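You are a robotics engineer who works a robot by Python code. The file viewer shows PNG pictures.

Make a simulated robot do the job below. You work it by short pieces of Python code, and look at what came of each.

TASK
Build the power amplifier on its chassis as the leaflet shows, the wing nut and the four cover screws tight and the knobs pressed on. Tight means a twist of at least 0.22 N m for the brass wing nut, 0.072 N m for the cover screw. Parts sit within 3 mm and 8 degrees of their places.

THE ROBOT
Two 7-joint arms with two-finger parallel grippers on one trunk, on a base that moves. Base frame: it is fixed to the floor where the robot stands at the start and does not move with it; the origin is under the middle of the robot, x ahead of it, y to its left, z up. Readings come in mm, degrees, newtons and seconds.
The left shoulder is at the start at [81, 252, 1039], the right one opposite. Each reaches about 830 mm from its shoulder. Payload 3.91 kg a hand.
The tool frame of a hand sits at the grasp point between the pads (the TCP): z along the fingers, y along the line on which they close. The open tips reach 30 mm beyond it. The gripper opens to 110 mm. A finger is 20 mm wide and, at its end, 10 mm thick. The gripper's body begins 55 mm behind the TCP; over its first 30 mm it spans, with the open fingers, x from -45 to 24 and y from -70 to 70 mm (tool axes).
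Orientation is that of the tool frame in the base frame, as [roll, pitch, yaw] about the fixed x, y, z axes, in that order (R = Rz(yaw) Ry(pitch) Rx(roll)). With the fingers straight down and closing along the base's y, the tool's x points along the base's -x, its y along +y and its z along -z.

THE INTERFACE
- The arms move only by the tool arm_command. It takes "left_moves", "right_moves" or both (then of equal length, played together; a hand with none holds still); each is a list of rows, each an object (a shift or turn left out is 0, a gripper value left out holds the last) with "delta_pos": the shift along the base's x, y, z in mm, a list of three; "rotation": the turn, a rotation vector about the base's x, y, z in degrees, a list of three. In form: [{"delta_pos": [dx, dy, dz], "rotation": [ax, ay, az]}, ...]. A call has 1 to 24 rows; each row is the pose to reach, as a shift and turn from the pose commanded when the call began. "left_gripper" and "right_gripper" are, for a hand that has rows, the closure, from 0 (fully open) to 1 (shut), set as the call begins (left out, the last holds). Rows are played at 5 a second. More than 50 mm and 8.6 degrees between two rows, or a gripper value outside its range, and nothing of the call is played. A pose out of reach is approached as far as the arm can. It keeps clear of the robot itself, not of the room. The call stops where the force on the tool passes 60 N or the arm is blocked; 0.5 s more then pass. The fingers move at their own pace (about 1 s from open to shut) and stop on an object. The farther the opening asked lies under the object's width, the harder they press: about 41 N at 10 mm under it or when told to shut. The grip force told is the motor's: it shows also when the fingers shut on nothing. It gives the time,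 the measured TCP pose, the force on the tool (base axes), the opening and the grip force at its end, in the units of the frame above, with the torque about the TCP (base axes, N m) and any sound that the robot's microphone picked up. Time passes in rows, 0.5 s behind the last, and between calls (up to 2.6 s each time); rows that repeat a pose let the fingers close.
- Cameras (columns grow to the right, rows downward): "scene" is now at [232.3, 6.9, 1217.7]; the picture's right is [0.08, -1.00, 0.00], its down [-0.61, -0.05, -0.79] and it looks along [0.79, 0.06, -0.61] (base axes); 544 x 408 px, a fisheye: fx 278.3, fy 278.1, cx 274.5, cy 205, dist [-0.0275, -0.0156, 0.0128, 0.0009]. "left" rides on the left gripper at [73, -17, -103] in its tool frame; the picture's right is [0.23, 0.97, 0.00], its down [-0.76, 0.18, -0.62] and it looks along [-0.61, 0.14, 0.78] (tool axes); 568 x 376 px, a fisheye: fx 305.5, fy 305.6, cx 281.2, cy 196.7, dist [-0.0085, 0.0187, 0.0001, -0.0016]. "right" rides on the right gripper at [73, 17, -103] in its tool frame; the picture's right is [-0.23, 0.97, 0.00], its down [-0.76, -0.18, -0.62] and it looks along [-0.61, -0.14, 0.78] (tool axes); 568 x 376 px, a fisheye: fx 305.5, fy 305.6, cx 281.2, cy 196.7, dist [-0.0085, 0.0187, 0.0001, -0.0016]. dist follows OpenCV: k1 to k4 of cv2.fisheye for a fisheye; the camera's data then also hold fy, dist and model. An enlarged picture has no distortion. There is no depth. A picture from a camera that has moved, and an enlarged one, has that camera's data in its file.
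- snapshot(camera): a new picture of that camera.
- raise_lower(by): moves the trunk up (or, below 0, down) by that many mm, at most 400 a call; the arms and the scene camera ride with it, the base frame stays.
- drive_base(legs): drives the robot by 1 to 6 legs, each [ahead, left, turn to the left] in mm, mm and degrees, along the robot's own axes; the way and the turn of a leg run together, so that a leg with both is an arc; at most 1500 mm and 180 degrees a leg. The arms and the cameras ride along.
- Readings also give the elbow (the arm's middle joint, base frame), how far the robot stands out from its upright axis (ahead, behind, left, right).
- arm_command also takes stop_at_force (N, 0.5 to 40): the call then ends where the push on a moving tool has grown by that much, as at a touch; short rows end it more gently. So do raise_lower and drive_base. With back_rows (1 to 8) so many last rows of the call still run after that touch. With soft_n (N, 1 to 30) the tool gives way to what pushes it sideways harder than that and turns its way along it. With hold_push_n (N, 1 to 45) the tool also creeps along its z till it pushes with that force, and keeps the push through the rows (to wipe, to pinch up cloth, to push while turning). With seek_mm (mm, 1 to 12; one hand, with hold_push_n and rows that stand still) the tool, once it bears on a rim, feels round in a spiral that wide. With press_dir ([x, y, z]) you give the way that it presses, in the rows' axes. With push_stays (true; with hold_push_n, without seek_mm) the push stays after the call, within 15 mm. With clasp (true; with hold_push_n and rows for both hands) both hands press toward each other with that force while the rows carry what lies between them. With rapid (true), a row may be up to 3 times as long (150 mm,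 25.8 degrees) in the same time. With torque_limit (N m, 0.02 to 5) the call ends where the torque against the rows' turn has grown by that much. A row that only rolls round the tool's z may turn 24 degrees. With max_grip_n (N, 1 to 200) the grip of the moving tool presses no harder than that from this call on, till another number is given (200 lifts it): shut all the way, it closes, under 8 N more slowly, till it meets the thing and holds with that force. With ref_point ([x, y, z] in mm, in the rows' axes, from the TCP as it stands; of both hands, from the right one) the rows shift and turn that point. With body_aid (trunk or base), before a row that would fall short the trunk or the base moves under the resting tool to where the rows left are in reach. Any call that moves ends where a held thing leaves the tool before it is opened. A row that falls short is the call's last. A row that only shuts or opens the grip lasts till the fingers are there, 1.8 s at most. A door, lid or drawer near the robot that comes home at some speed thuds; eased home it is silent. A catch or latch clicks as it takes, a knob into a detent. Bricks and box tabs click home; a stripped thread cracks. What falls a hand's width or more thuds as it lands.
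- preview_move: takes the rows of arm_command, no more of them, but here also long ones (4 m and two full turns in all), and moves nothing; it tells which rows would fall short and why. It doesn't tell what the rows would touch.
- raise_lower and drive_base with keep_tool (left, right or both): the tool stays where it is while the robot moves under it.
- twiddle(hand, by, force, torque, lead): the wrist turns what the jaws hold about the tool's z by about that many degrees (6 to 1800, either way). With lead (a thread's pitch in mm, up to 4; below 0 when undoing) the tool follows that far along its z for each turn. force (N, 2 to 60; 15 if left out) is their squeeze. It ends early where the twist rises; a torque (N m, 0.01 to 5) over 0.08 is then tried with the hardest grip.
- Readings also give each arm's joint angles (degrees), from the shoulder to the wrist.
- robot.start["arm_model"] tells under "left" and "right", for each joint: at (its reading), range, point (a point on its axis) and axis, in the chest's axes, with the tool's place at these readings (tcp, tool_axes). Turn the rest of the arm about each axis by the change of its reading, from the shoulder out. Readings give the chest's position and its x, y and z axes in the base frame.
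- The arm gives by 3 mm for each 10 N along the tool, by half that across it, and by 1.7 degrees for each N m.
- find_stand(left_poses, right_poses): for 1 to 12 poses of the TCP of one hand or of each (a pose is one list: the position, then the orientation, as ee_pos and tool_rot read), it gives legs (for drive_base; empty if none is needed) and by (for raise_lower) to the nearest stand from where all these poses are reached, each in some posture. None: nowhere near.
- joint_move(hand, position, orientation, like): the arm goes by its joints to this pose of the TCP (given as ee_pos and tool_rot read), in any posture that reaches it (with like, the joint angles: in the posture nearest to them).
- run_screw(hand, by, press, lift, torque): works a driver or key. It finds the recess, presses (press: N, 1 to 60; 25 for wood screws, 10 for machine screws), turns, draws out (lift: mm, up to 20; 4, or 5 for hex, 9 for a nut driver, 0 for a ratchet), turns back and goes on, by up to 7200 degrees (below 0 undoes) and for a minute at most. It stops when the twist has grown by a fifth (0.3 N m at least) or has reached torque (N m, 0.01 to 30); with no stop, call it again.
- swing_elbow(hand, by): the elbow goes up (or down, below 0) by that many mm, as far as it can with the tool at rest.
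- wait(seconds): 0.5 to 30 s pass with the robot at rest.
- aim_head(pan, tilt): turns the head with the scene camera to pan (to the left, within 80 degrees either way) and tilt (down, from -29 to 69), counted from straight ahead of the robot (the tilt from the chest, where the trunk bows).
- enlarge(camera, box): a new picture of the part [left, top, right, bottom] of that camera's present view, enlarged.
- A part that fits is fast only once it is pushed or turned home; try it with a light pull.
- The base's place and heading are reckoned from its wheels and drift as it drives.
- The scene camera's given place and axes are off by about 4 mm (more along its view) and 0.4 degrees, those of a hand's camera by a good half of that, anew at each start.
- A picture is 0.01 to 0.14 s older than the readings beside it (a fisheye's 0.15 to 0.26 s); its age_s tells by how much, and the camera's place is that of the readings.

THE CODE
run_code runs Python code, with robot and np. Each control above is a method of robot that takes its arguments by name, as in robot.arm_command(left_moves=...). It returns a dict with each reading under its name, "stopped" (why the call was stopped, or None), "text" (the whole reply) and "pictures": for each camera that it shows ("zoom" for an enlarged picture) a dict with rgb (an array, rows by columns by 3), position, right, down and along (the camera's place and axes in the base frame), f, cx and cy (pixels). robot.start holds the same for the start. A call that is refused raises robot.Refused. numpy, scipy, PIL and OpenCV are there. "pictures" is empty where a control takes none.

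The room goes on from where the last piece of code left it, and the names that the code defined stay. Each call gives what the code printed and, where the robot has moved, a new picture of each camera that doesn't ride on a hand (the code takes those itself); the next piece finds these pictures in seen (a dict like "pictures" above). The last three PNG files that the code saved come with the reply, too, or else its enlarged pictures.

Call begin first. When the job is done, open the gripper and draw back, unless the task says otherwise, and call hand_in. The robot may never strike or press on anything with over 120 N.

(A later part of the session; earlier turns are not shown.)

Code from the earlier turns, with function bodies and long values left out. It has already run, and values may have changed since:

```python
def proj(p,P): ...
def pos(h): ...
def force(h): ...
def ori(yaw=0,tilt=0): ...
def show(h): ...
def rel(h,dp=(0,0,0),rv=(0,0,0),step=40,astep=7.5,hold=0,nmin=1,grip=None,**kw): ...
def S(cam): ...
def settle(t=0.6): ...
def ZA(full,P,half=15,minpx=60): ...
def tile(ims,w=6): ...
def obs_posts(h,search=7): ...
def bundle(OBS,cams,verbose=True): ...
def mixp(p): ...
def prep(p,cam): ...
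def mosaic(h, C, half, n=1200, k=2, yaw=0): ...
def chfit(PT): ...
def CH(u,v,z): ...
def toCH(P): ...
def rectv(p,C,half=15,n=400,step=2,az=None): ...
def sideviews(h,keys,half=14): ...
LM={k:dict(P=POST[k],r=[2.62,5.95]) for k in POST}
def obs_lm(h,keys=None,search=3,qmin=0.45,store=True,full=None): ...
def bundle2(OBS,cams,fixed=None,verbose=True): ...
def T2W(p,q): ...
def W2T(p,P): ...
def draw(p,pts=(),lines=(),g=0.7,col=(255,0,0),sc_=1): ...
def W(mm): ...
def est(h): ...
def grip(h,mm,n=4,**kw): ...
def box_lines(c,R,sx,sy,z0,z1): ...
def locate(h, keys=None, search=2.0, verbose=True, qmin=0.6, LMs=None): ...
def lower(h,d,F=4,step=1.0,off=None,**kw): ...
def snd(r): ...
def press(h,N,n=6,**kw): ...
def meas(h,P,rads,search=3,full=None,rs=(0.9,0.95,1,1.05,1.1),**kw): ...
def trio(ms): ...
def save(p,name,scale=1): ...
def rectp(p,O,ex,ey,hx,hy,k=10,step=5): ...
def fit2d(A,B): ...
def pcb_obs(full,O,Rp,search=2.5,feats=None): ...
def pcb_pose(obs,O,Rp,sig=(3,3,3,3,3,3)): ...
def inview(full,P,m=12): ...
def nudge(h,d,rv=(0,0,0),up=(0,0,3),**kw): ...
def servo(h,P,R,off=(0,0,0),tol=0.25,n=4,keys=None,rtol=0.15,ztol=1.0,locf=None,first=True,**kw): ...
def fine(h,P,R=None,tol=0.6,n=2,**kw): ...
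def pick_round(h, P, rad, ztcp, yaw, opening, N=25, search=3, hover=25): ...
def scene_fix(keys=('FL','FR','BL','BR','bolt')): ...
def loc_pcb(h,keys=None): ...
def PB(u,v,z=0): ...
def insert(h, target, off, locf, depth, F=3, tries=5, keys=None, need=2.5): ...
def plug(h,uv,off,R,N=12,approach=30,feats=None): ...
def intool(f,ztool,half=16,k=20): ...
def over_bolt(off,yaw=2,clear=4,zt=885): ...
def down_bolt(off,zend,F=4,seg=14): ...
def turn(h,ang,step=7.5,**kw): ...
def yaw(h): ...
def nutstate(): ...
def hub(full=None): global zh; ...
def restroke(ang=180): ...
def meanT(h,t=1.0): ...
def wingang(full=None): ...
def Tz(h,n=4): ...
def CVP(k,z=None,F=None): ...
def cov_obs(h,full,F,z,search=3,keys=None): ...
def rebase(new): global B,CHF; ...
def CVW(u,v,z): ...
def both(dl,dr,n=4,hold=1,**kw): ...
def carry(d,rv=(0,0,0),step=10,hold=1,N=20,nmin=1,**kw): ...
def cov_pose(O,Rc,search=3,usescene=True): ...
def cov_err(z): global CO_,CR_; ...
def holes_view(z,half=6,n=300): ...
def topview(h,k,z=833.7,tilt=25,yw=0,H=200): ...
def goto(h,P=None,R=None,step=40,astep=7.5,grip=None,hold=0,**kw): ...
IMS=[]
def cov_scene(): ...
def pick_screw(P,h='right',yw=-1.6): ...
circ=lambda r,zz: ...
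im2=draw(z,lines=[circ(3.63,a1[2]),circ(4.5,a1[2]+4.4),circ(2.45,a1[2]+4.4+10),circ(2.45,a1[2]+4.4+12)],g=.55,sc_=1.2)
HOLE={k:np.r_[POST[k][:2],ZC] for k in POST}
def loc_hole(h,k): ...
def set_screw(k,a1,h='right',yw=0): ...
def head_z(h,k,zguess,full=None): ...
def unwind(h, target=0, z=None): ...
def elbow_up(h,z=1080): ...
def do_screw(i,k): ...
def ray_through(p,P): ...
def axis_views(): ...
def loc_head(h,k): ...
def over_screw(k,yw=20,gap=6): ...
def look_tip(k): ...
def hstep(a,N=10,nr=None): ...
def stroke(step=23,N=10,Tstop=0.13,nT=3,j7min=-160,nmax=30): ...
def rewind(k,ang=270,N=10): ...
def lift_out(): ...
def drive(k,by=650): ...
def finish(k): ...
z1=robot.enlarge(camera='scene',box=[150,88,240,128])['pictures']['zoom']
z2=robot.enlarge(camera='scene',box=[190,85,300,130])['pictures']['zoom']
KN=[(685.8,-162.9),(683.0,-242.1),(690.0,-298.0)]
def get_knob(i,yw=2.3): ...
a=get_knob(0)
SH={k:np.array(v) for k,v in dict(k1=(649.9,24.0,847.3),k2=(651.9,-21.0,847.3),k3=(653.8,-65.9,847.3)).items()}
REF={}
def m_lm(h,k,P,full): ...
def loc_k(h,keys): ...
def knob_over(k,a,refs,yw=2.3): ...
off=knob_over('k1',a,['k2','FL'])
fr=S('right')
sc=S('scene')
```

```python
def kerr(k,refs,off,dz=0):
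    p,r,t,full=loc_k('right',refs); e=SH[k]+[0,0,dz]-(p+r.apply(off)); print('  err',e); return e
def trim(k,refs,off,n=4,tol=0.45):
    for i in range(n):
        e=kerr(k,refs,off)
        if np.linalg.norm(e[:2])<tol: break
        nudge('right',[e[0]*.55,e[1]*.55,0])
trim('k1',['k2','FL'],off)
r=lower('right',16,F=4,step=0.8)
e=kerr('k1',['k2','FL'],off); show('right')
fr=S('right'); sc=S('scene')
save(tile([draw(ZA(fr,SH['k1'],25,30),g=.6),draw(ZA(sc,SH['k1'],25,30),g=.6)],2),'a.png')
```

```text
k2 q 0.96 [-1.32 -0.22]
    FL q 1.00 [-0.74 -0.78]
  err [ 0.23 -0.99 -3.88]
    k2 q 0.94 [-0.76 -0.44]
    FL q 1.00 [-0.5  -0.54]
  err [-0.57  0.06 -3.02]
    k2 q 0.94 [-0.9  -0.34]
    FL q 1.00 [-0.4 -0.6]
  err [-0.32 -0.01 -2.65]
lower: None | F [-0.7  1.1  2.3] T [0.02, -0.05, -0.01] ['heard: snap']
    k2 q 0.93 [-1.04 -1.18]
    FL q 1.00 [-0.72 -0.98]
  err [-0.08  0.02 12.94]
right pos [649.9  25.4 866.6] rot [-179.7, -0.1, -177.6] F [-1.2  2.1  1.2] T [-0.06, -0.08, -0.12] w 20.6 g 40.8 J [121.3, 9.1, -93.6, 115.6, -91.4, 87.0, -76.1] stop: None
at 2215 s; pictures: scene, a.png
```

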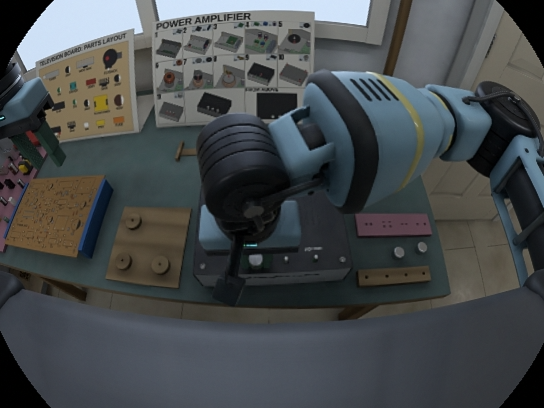

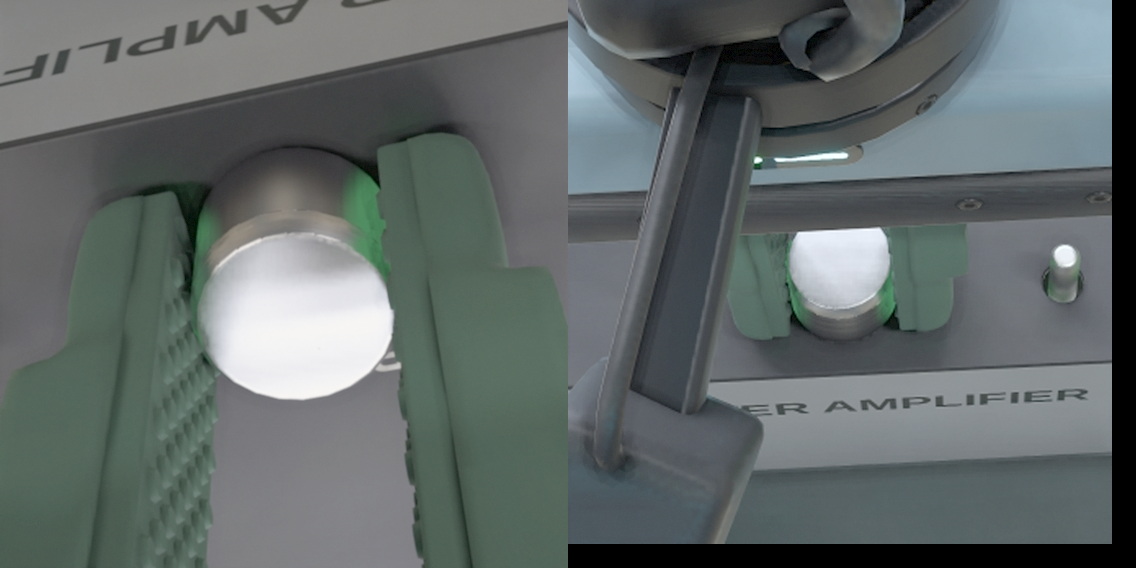

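```python
def knob_done(k):
    press('right',12,n=6)
    r=rel('right',[0,0,6],step=0.5,stop_at_force=3) ; print('unload',r['stopped'] is not None,pos('right'),force('right'),snd(r)[1:])
    for i in range(3):
        if force('right')[2]<-2.5: break
        r=rel('right',[0,0,1.5],step=0.3,stop_at_force=3); print('pull',r['stopped'] is not None,pos('right'),force('right'),snd(r)[1:])
    press('right',5,n=5)
    grip('right',30,n=5)
    r=rel('right',[0,0,45],step=4,stop_at_force=4); print(r['stopped'])
    IMS.clear(); m=meas('right',np.r_[SH[k][:2],851.6],10.2,3); print('top',m['X'],m['r'],m['q'])
    return m
m=knob_done('k1')
ims=[draw(ZA(m['full'],SH['k1'],30,40),g=.6)]
save(tile(ims+IMS,2),'a.png')
```

```text
press [649.9  25.4 866.6] [-3.7 -0.9 11.8] [-0.06, 0.03, -0.13] ['stops so far: 2, the hardest at 72 N']
unload True [649.9  25.4 866.6] [-0.8 -0.3 -0.3] ["stopped in row 12 (right hand): the force on the tool changed by as much as was asked; the commanded pose now lies on the row's line, as far along as the tool got"]
pull True [649.9  25.4 866.6] [-0.3 -0.1  0.4] ["stopped in row 5 (right hand): the force on the tool changed by as much as was asked; the commanded pose now lies on the row's line, as far along as the tool got"]
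pull False [649.9  25.4 866.6] [-0.8  0.1 -3.8] []
press [650.   25.4 866.6] [-2.5 -0.8  4.2] [-0.05, 0.03, -0.12] ['stops so far: 2, the hardest at 72 N']
None
top [651.68  24.52 851.6 ] [10.25] 0.9912756045775828
at 2228 s; pictures: scene, a.png
```

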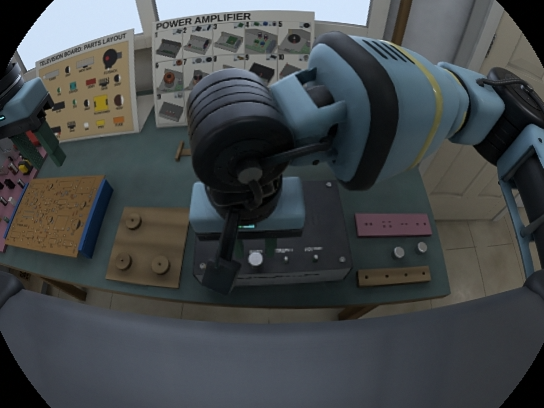

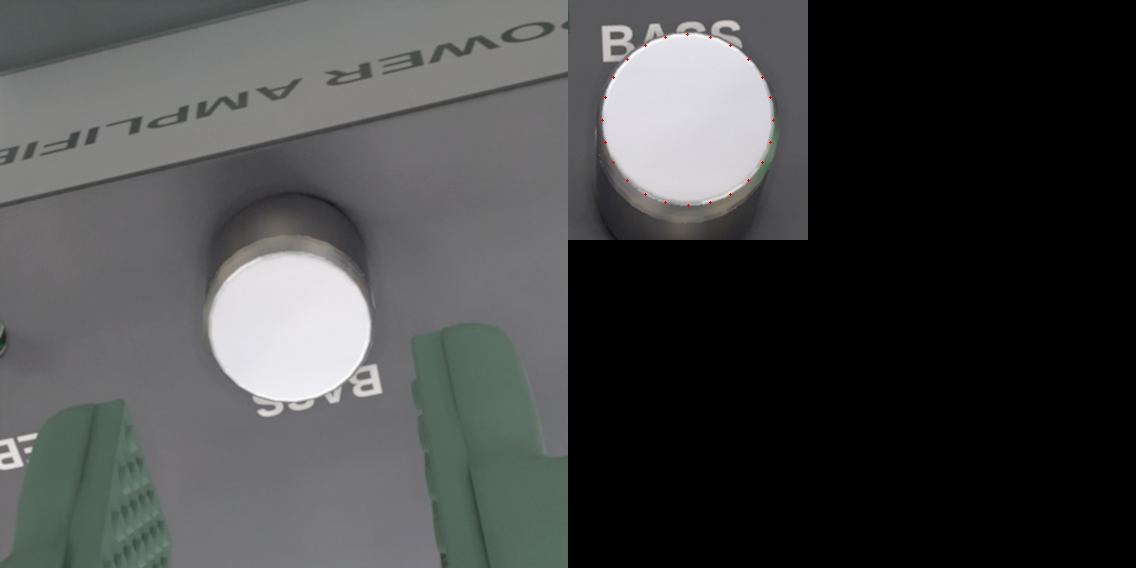

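```python
a=get_knob(1)
def knob_over(k,a,refs,yw=2.3):
    IMS.clear(); R=ori(yw); off=np.array([a[0],a[1],a[2]+17]); P=SH[k]
    r=rel('right',[0,0,915-pos('right')[2]],step=8,stop_at_force=6)
    if r['stopped']: raise RuntimeError(r['stopped'])
    goto('right',[P[0],P[1],915],R,step=20)
    REF[k]=P.copy()
    servo('right',P+[0,0,26],R,off,locf=loc_k,keys=[k],tol=0.7,rtol=0.4,ztol=2,n=2)
    p,r_,t,full=loc_k('right',[k])
    for q in refs:
        P0=SH[q] if q in SH else np.r_[HOLE[q][:2],838.1]
        m=m_lm('right',q,P0,full); REF[q]=m['X']+t; print(q,REF[q],m['q'])
    top=T2W(full,a); m=meas('right',top,10.2,2,full=full); print('knob in hand',W2T(full,m['X']),m['q'])
    rel('right',[0,0,-22],step=3,hold=1,stop_at_force=3)
    trim(k,refs,off,n=5)
    return off
off=knob_over('k2',a,['k3','FR'])
fr=S('right'); sc=S('scene')
save(tile([draw(ZA(fr,SH['k2'],25,40),g=.6),draw(ZA(sc,SH['k2'],25,40),g=.6)]+IMS[-2:],2),'a.png'); show('right')
```

```text
top [ 683.32 -241.56  777.  ] [10.2] 0.99 e [0.24 1.18]
  top [ 683.5  -241.74  777.  ] [10.25] 0.98 e [0.3  0.04]
  before grip [ 0.54 -0.14 14.42] [ 682.7  -241.99  791.42]
right pos [ 682.2 -241.8  791.3] rot [180.0, -0.1, -177.7] F [0.2 0.5 0.7] T [-0.01, -0.01, 0.0] w 20.5 g 41.0 J [109.8, 58.7, -96.3, 130.5, -105.2, 81.8, -109.4] stop: None
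  in hand [ 0.49 -0.04 14.42] [10.15] 0.8294331279926539 [ 682.7  -241.99  791.42]
    k2 q 0.98 [-1.5 -0.6]
  err [ 1.46 -0.56 -9.87] [-0.36  0.42 -0.11]
    k2 q 0.97 [-1.24 -0.04]
  err [ 0.1   0.57 -0.94] [ 0.12 -0.13 -0.06]
    k2 q 0.98 [-1.38  0.  ]
k3 [653.78 -65.98 847.3 ] 0.9724107331960845
FR [ 651.01 -108.83  838.1 ] 0.9010310015723296
knob in hand [ 0.53 -0.04 14.42] 0.8649236875470786
    k3 q 0.97 [-2.24 -0.42]
    FR q 0.91 [-2.2  -0.46]
  err [-0.29  0.2  -4.25]
right pos [654.8 -20.3 883.1] rot [-179.8, -0.1, -177.6] F [-0.3 -0.1 -0.3] T [-0.01, 0.02, 0.03] w 20.5 g 40.6 J [121.6, 17.5, -91.5, 122.0, -90.3, 88.7, -78.1] stop: None
at 2264 s; pictures: scene, a.png
```

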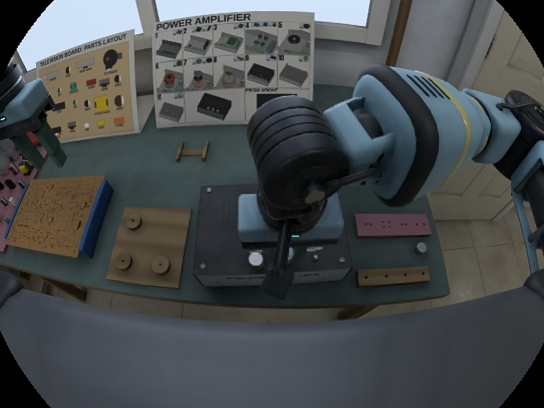

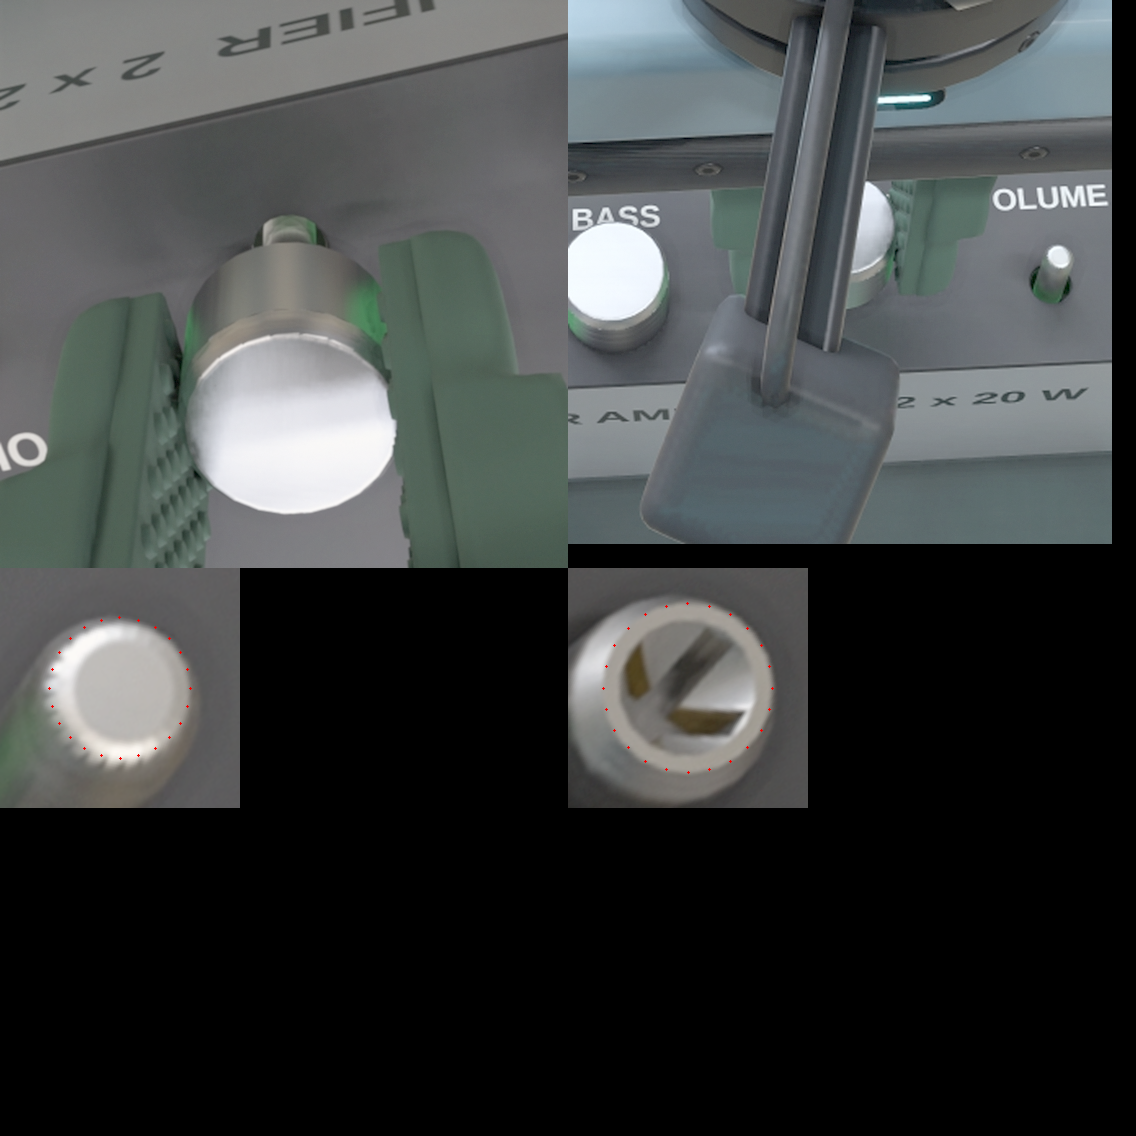

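```python
r=lower('right',17.5,F=4,step=0.8)
e=kerr('k2',['k3','FR'],off); show('right')
if e[2]>10 and 'snap' not in r['text']:
    r=press('right',12,n=8); e=kerr('k2',['k3','FR'],off)
fr=S('right')
save(tile([draw(ZA(fr,SH['k2'],25,40),g=.6)],2),'a.png')
```

```text
lower: None | F [ 0.4 -0.8  0.4] T [0.01, 0.0, 0.0] []
    k3 q 0.96 [-1.04  0.14]
    FR q 0.92 [-0.98  0.2 ]
  err [ 0.69 -0.27 11.8 ]
right pos [652.5 -21.  867.1] rot [-179.8, -0.1, -177.6] F [-0.9  0.5  0.7] T [-0.02, 0.01, 0.0] w 20.5 g 41.1 J [119.9, 17.4, -93.2, 121.9, -92.7, 87.8, -78.0] stop: None
press [652.4 -21.  866.8] [-0.2 -1.9 12.2] [-0.07, -0.02, 0.04] ['heard: snap', 'stops so far: 2, the hardest at 72 N']
    k3 q 0.94 [-0.88 -0.3 ]
    FR q 0.91 [-0.76 -0.32]
  err [ 0.62 -0.26 12.12]
at 2272 s; pictures: scene, a.png
```

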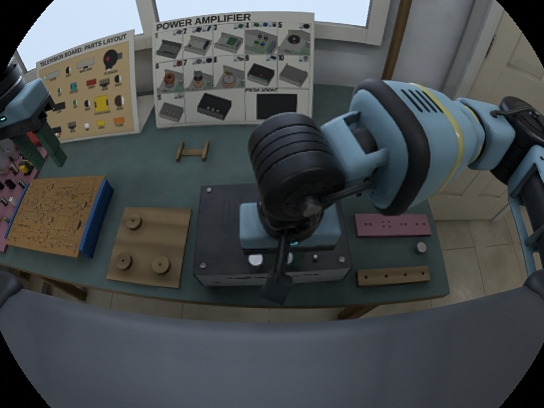

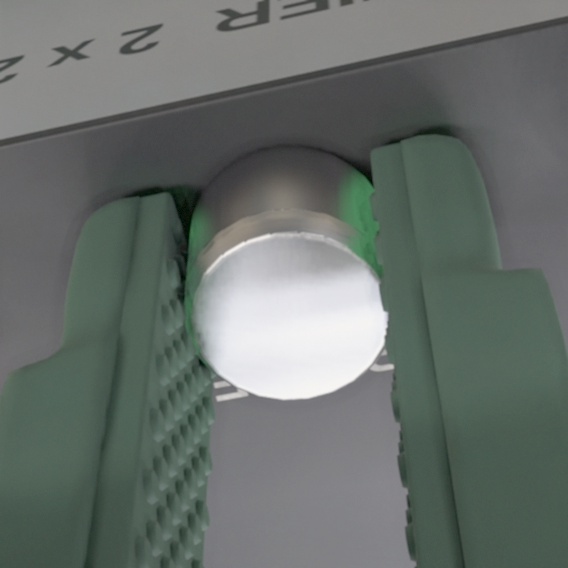

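```python
m=knob_done('k2')
im0=draw(ZA(m['full'],SH['k2'],30,60),g=.6)
a=get_knob(2)
off=knob_over('k3',a,['FR'])
fr=S('right'); sc=S('scene')
save(tile([im0,draw(ZA(fr,SH['k3'],25,40),g=.6),draw(ZA(sc,SH['k3'],25,40),g=.6)]+IMS[-1:],2),'a.png'); show('right')
```

```text
press [652.4 -21.  866.8] [-0.3 -0.9 11.4] [-0.07, -0.03, -0.04] ['stops so far: 2, the hardest at 72 N']
unload True [652.2 -20.9 867.3] [-2.9 -0.7 -0.6] ["stopped in row 12 (right hand): the force on the tool changed by as much as was asked; the commanded pose now lies on the row's line, as far along as the tool got"]
pull False [652.2 -20.9 867.3] [-3.3  0.8 -3.2] []
press [652.2 -20.9 867.3] [-3.6  0.6  5.8] [-0.08, 0.01, -0.08] ['stops so far: 2, the hardest at 72 N']
None
top [651.84 -20.76 851.6 ] [10.2] 0.9940693788537055
  top [ 691.46 -297.1   777.  ] [10.2] 0.98 e [-0.22  1.29]
  top [ 690.38 -297.32  777.  ] [10.15] 0.98 e [-0.53 -0.44]
  before grip [ 0.69 -0.92 17.04] [ 691.15 -296.16  794.04]
right pos [ 690.6 -295.9  794. ] rot [-179.6, 0.2, -177.5] F [-0.2  0.   0. ] T [-0.01, 0.0, 0.04] w 20.9 g 41.0 J [107.9, 67.2, -94.5, 128.3, -104.8, 80.5, -120.1] stop: None
  in hand [ 0.18 -0.32 17.02] [10.1] 0.8352523490462154 [ 691.19 -296.16  794.02]
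    k3 q 0.99 [-0.5   0.16]
  err [-0.1  -0.58 -6.42] [-0.29 -0.24 -0.21]
    k3 q 0.85 [-0.92 -0.4 ]
  err [-0.23  0.56 -0.47] [-0.29 -0.23 -0.24]
    k3 q 0.86 [-1.   -0.32]
FR [ 651.39 -109.21  838.1 ] 0.9848895768658205
knob in hand [ 0.43 -0.21 17.03] 0.9305699560061588
    FR q 0.96 [ 0.06 -0.24]
  err [-0.93  0.25 -4.16]
    FR q 0.96 [ 0.34 -0.26]
  err [-1.15  1.47 -3.53]
    FR q 0.95 [-0.12 -0.54]
  err [-0.   -0.73 -3.6 ]
    FR q 0.95 [-0.14 -0.52]
  err [ 0.12 -0.75 -3.6 ]
    FR q 0.95 [-0.66 -0.44]
  err [-0.62 -0.89 -3.91]
right pos [654.6 -65.2 884.5] rot [179.7, -0.2, -177.5] F [ 0.   0.3 -0.1] T [0.01, 0.0, 0.03] w 20.9 g 40.7 J [120.9, 26.1, -90.1, 127.6, -90.3, 89.7, -81.3] stop: None
at 2327 s; pictures: scene, a.png
```

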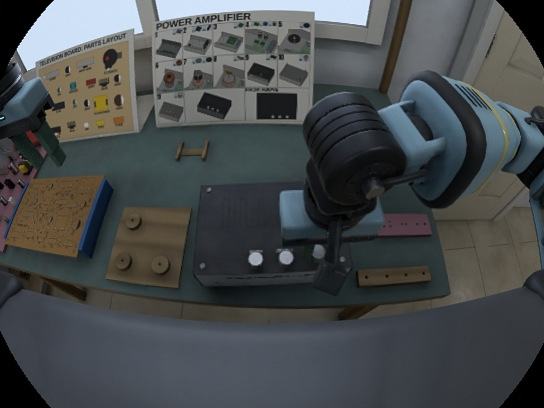

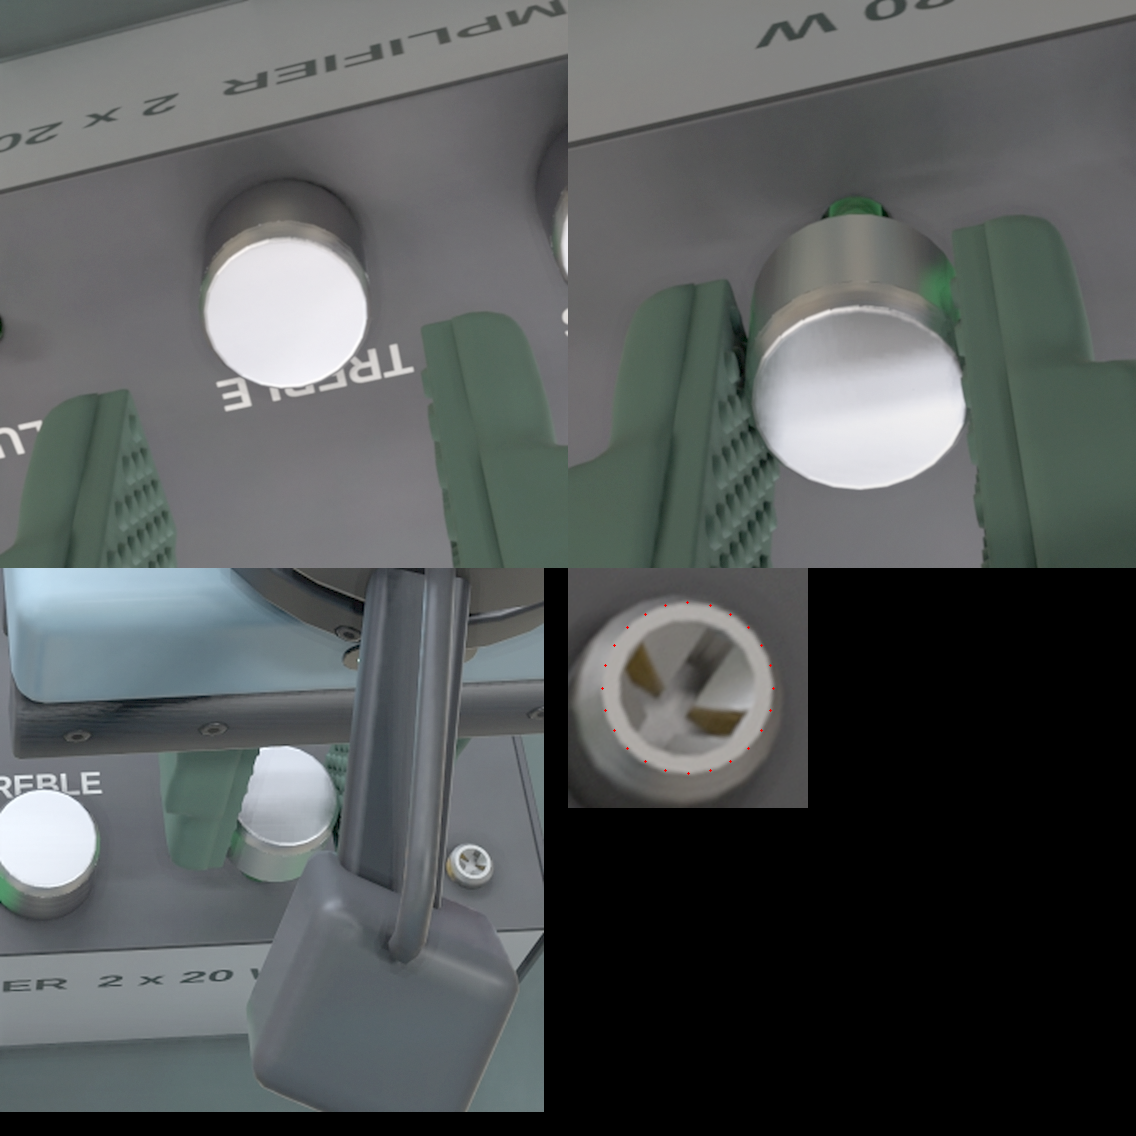

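```python
trim('k3',['FR'],off,n=4,tol=0.6)
r=lower('right',16.5,F=4,step=0.8)
e=kerr('k3',['FR'],off); show('right')
if e[2]>10 and 'snap' not in r['text']:
    r=press('right',12,n=8); e=kerr('k3',['FR'],off)
fr=S('right')
save(tile([draw(ZA(fr,SH['k3'],25,40),g=.6)],2),'a.png')
```

```text
FR q 0.96 [ 0.42 -1.08]
  err [-1.04  0.61 -2.74]
    FR q 0.96 [-0.1  -1.12]
  err [ 0.78 -0.55 -4.24]
    FR q 0.96 [-0.5  -0.02]
  err [ 0.18  0.34 -4.93]
lower: stopped in row 17 (right hand): the force on the tool changed by as much as was asked; the commanded pose now lies on the row's line, as far along as the tool got | F [ 0.7  0.4 -0.3] T [-0.02, -0.09, 0.01] []
    FR q 0.96 [-0.44 -0.14]
  err [-0.39  0.76  7.42]
right pos [653.7 -66.5 873.9] rot [179.4, 0.0, -177.5] F [ 2.3  2.6 -0.1] T [0.09, -0.05, -0.01] w 20.9 g 41.4 J [119.6, 26.4, -91.1, 127.9, -92.3, 89.1, -81.2] stop: None
at 2334 s; pictures: scene, a.png
```

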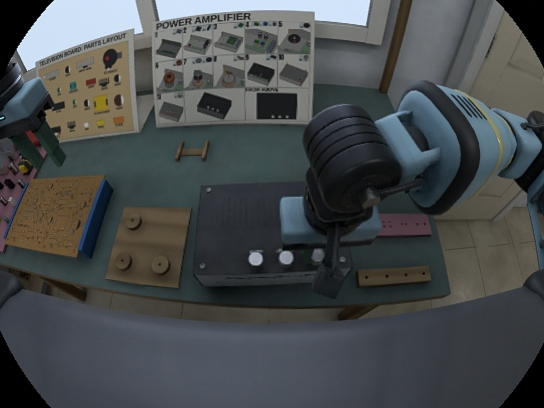

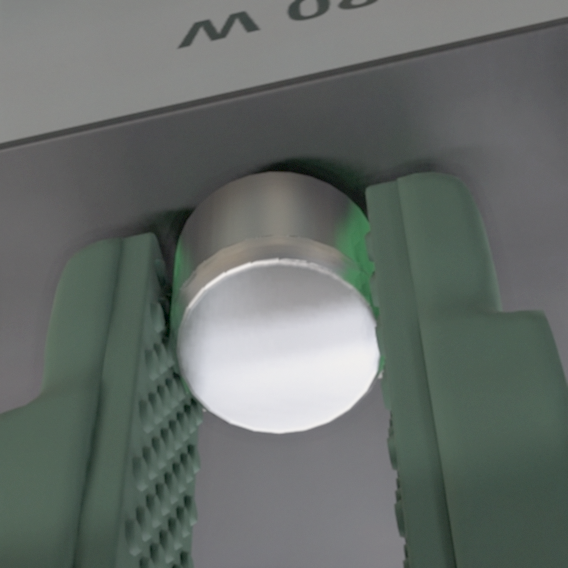

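```python
nudge('right',[0.3,0.4,0])
r=press('right',12,n=12); e=kerr('k3',['FR'],off)
if e[2]<11.5 and 'snap' not in r['text']:
    r=press('right',15,n=10); e=kerr('k3',['FR'],off)
show('right')
fr=S('right')
save(tile([draw(ZA(fr,SH['k3'],25,40),g=.6)],2),'a.png')
```

```text
press [654.9 -65.9 867.9] [-1.1 -1.2  9.9] [-0.09, -0.03, 0.01] ['heard: snap', 'stops so far: 2, the hardest at 72 N']
    FR q 0.93 [-0.62  0.2 ]
  err [-0.17  0.19 13.3 ]
right pos [654.9 -65.9 867.9] rot [179.9, 0.1, -177.5] F [-0.3 -1.2  9.7] T [-0.09, -0.02, -0.04] w 20.9 g 41.3 J [118.9, 26.1, -91.6, 127.5, -93.4, 89.0, -81.3] stop: None
at 2338 s; pictures: scene, a.png
```

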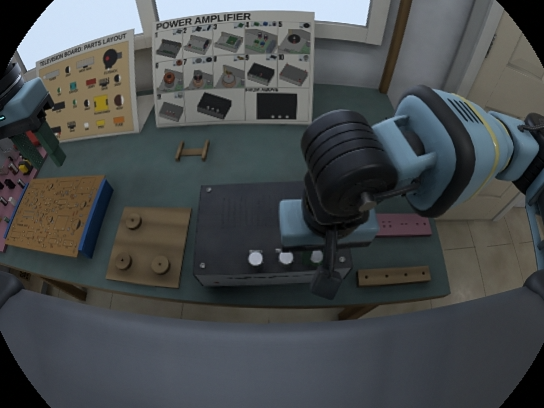

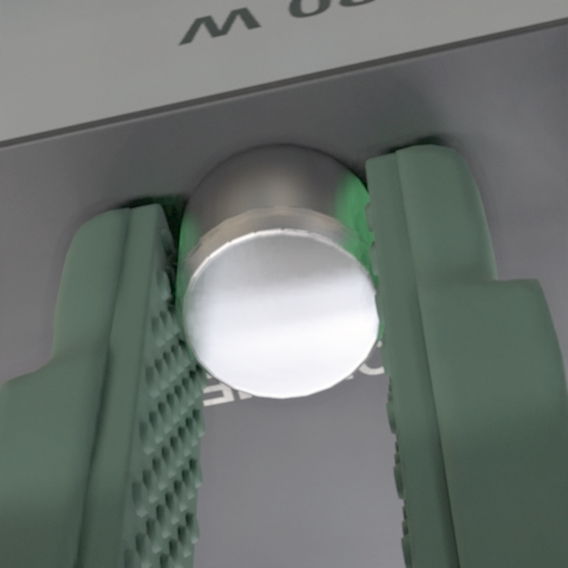

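```python
m=knob_done('k3')
goto('right',[pos('right')[0],pos('right')[1],950],step=15)
goto('right',[690,-20,960],ori(0),step=20)
settle(1); fr=S('right'); IMS.clear()
for k in SH:
    mm=meas('right',np.r_[SH[k][:2],851.6],10.2,3,full=fr); print(k,mm['X'],mm['r'],round(mm['q'],2))
im1=draw(fr,g=.7)
goto('right',[720,-200,960],ori(-70),step=20)
settle(1); fr2=S('right')
im2=draw(ZA(fr2,SH['k2'],80,100),g=.6) if True else None
goto('right',[720,-380,1020],ori(0),step=25)
grip('right',110,n=6); grip('left',110,n=6)
show('right'); show('left')
sc=S('scene')
im3=draw(ZA(sc,[715,0,820],150,170),g=.7)
im4=draw(ZA(sc,SH['k2'],70,75),g=.7)
save(tile([im1,im2,im3,im4],2),'a.png')
```

```text
press [654.9 -65.9 867.9] [ 0.2 -1.6 13.3] [-0.07, 0.01, 0.0] ['stops so far: 2, the hardest at 72 N']
unload True [655.1 -65.9 868.4] [ 1.5  0.4 -0.1] ["stopped in row 12 (right hand): the force on the tool changed by as much as was asked; the commanded pose now lies on the row's line, as far along as the tool got"]
pull True [655.1 -65.9 868.4] [ 0.1 -0.3  1.1] ["stopped in row 4 (right hand): the force on the tool changed by as much as was asked; the commanded pose now lies on the row's line, as far along as the tool got"]
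pull True [655.1 -65.9 868.4] [ 0.9 -0.1 -0.6] ["stopped in row 2 (right hand): the force on the tool changed by as much as was asked; the commanded pose now lies on the row's line, as far along as the tool got"]
pull True [655.1 -65.9 868.4] [-0.2 -0.4  0.4] ["stopped in row 2 (right hand): the force on the tool changed by as much as was asked; the commanded pose now lies on the row's line, as far along as the tool got"]
press [655.1 -65.9 868.4] [0.5 3.  5. ] [-0.06, -0.03, -0.02] ['stops so far: 2, the hardest at 72 N']
None
top [654.26 -65.74 851.6 ] [10.2] 0.9982187185647049
k1 [650.12  24.36 851.6 ] [10.2] 1.0
k2 [652.06 -20.6  851.6 ] [10.25] 1.0
k3 [653.98 -65.6  851.6 ] [10.25] 0.99
Traceback (most recent call last):
  File "code151", line 10, in <module>
    im2=draw(ZA(fr2,SH['k2'],80,100),g=.6) if True else None
             ~~^^^^^^^^^^^^^^^^^^^^^
  File "code12", line 26, in ZA
    return Z(full['cam'],box)
  File "code12", line 20, in Z
    return prep(robot.enlarge(camera=cam,box=[float(b) for b in box])['pictures']['zoom'],cam)
                ~~~~~~~~~~~~~^^^^^^^^^^^^^^^^^^^^^^^^^^^^^^^^^^^^^^^^
Refused: -33.658348906733266 is not a number from 0 to 376
at 2359 s; pictures: scene, 4517_zoom.png, 4518_zoom.png, 4519_zoom.png
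```

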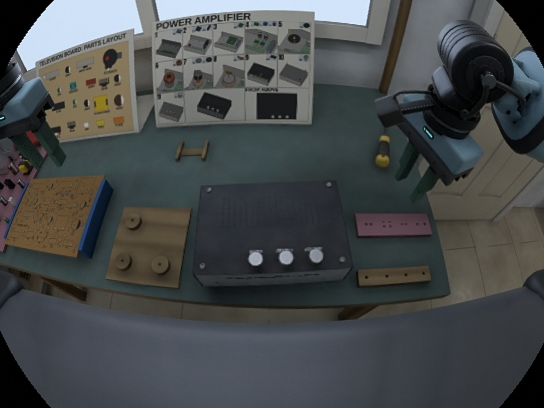

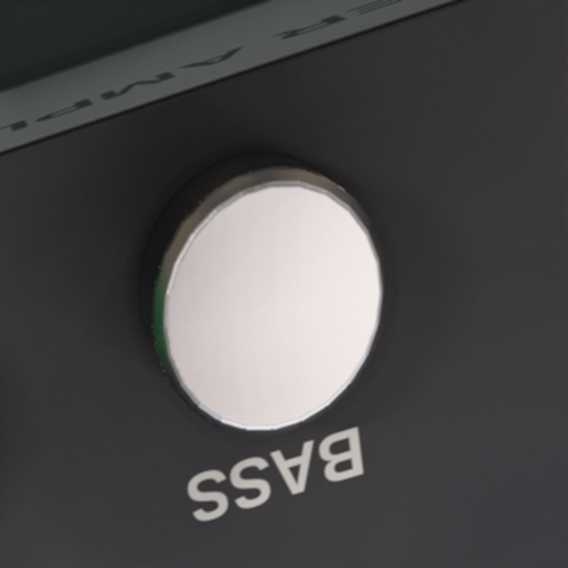

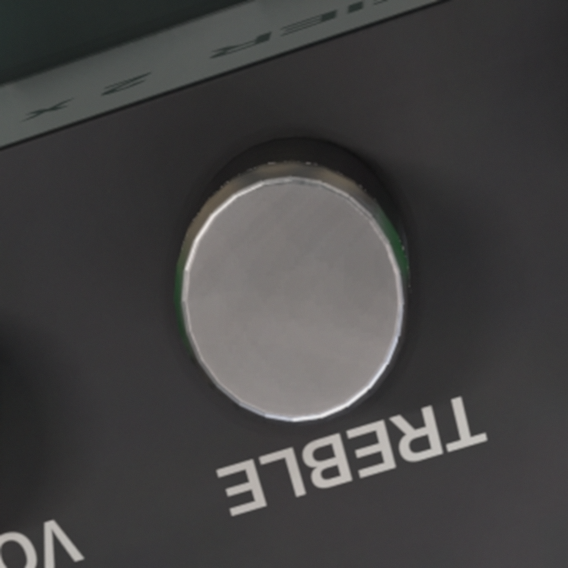

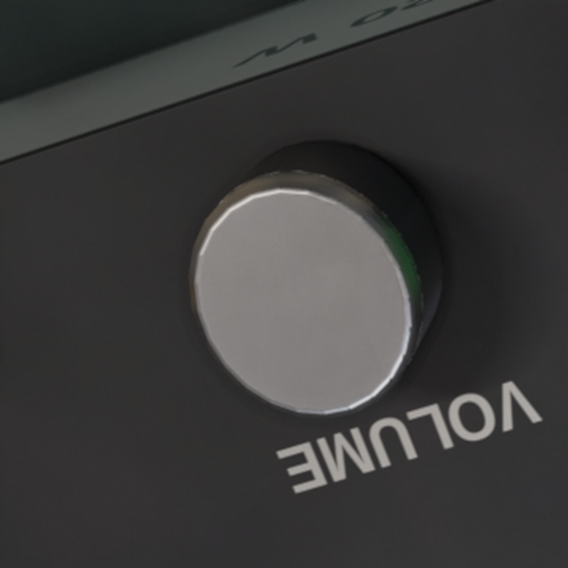

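```python
goto('right',[720,-380,1020],ori(0),step=25)
grip('right',110,n=6); grip('left',110,n=6)
settle(2)
show('right'); show('left')
sc=S('scene')
im3=draw(ZA(sc,[715,0,820],150,170),g=.7)
im4=draw(ZA(sc,SH['k2'],70,75),g=.7)
im5=draw(ZA(sc,[990,-290,770],130,130),g=.7)
im6=draw(ZA(sc,[720,380,770],220,220),g=.7)
for nm,P in(('butt',(899.5,-254,776)),('tip',(1092.7,-326,763))): print(nm,'original spot in picture',proj(sc,np.array(P,float)))
save(tile([im3,im4,im5,im6],2),'a.png')
from PIL import Image
s0=robot.start['pictures']['scene']['rgb']
Image.fromarray(np.hstack([s0,sc['rgb']])).resize((1632,612)).save('b.png')
```

```text
right pos [ 720.7 -379.4 1019.8] rot [-179.9, 0.2, -180.0] F [ 0.3  0.2 -0.1] T [0.01, -0.02, 0.01] w 109.8 g 0.1 J [125.6, 72.5, -70.5, 115.8, -78.2, 110.4, -134.6] stop: None
left pos [ 721.1  329.7 1038.5] rot [179.9, -0.2, -179.9] F [-0.2  0.3  1. ] T [0.0, -0.02, 0.02] w 110.0 g 0.1 J [145.1, 67.2, -90.2, 117.2, -71.4, 105.1, -127.1] stop: None
butt original spot in picture [382.1 164.9]
tip original spot in picture [386.09 117.73]
at 2367 s; pictures: scene, a.png, b.png
```

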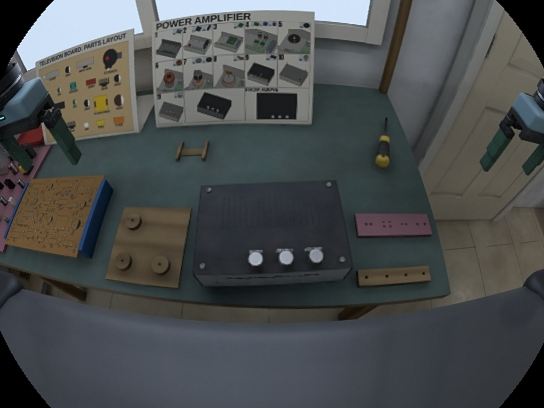

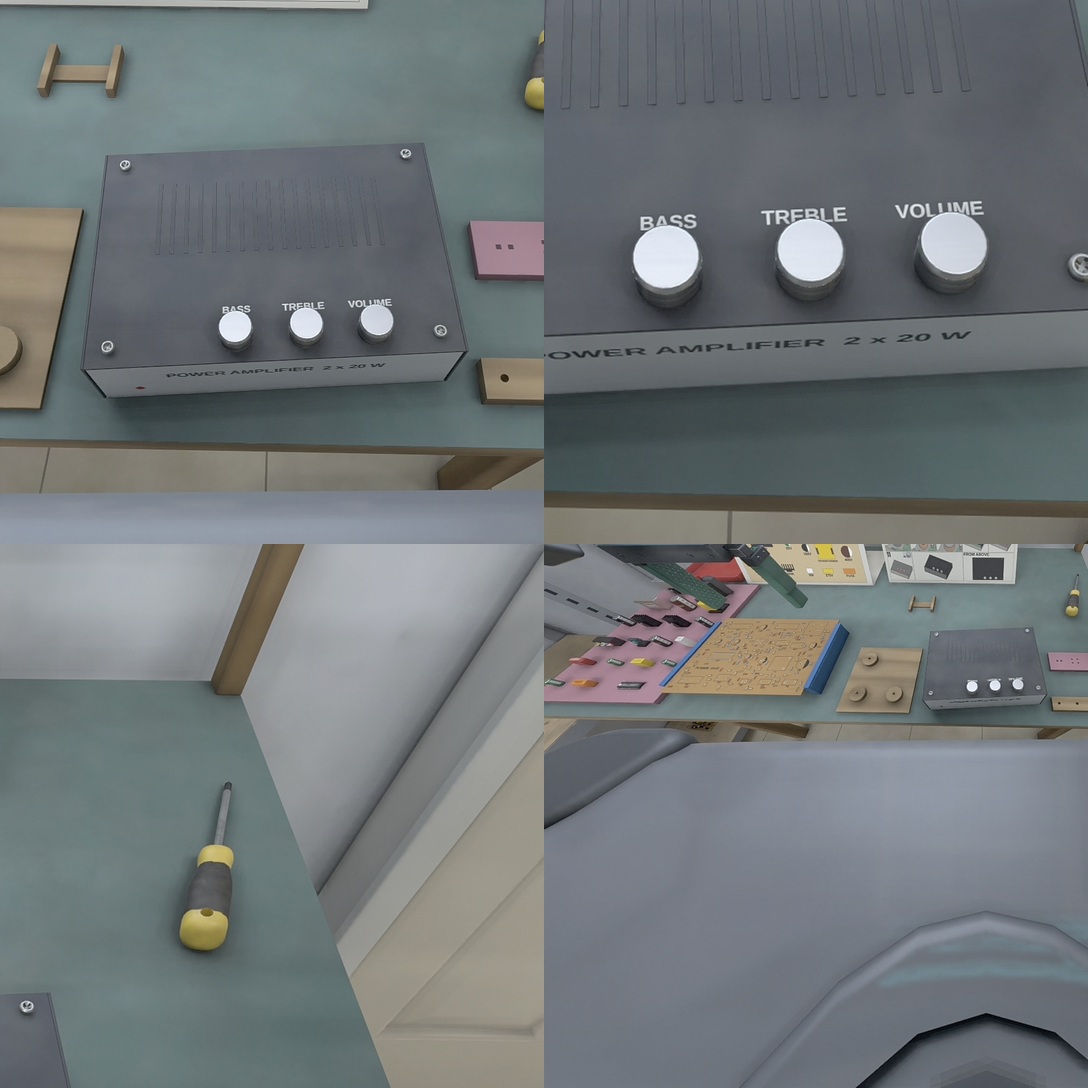

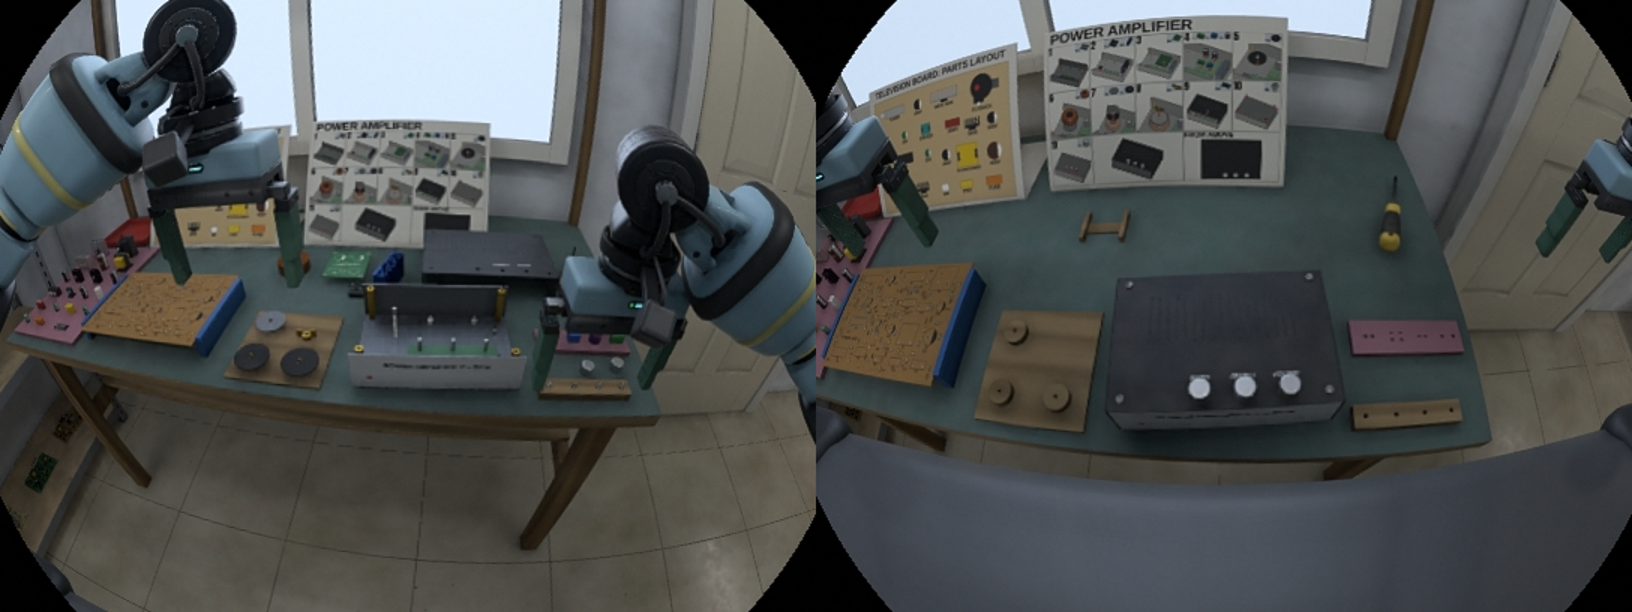

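Request:
hand_in()

```text
Handed in.
```

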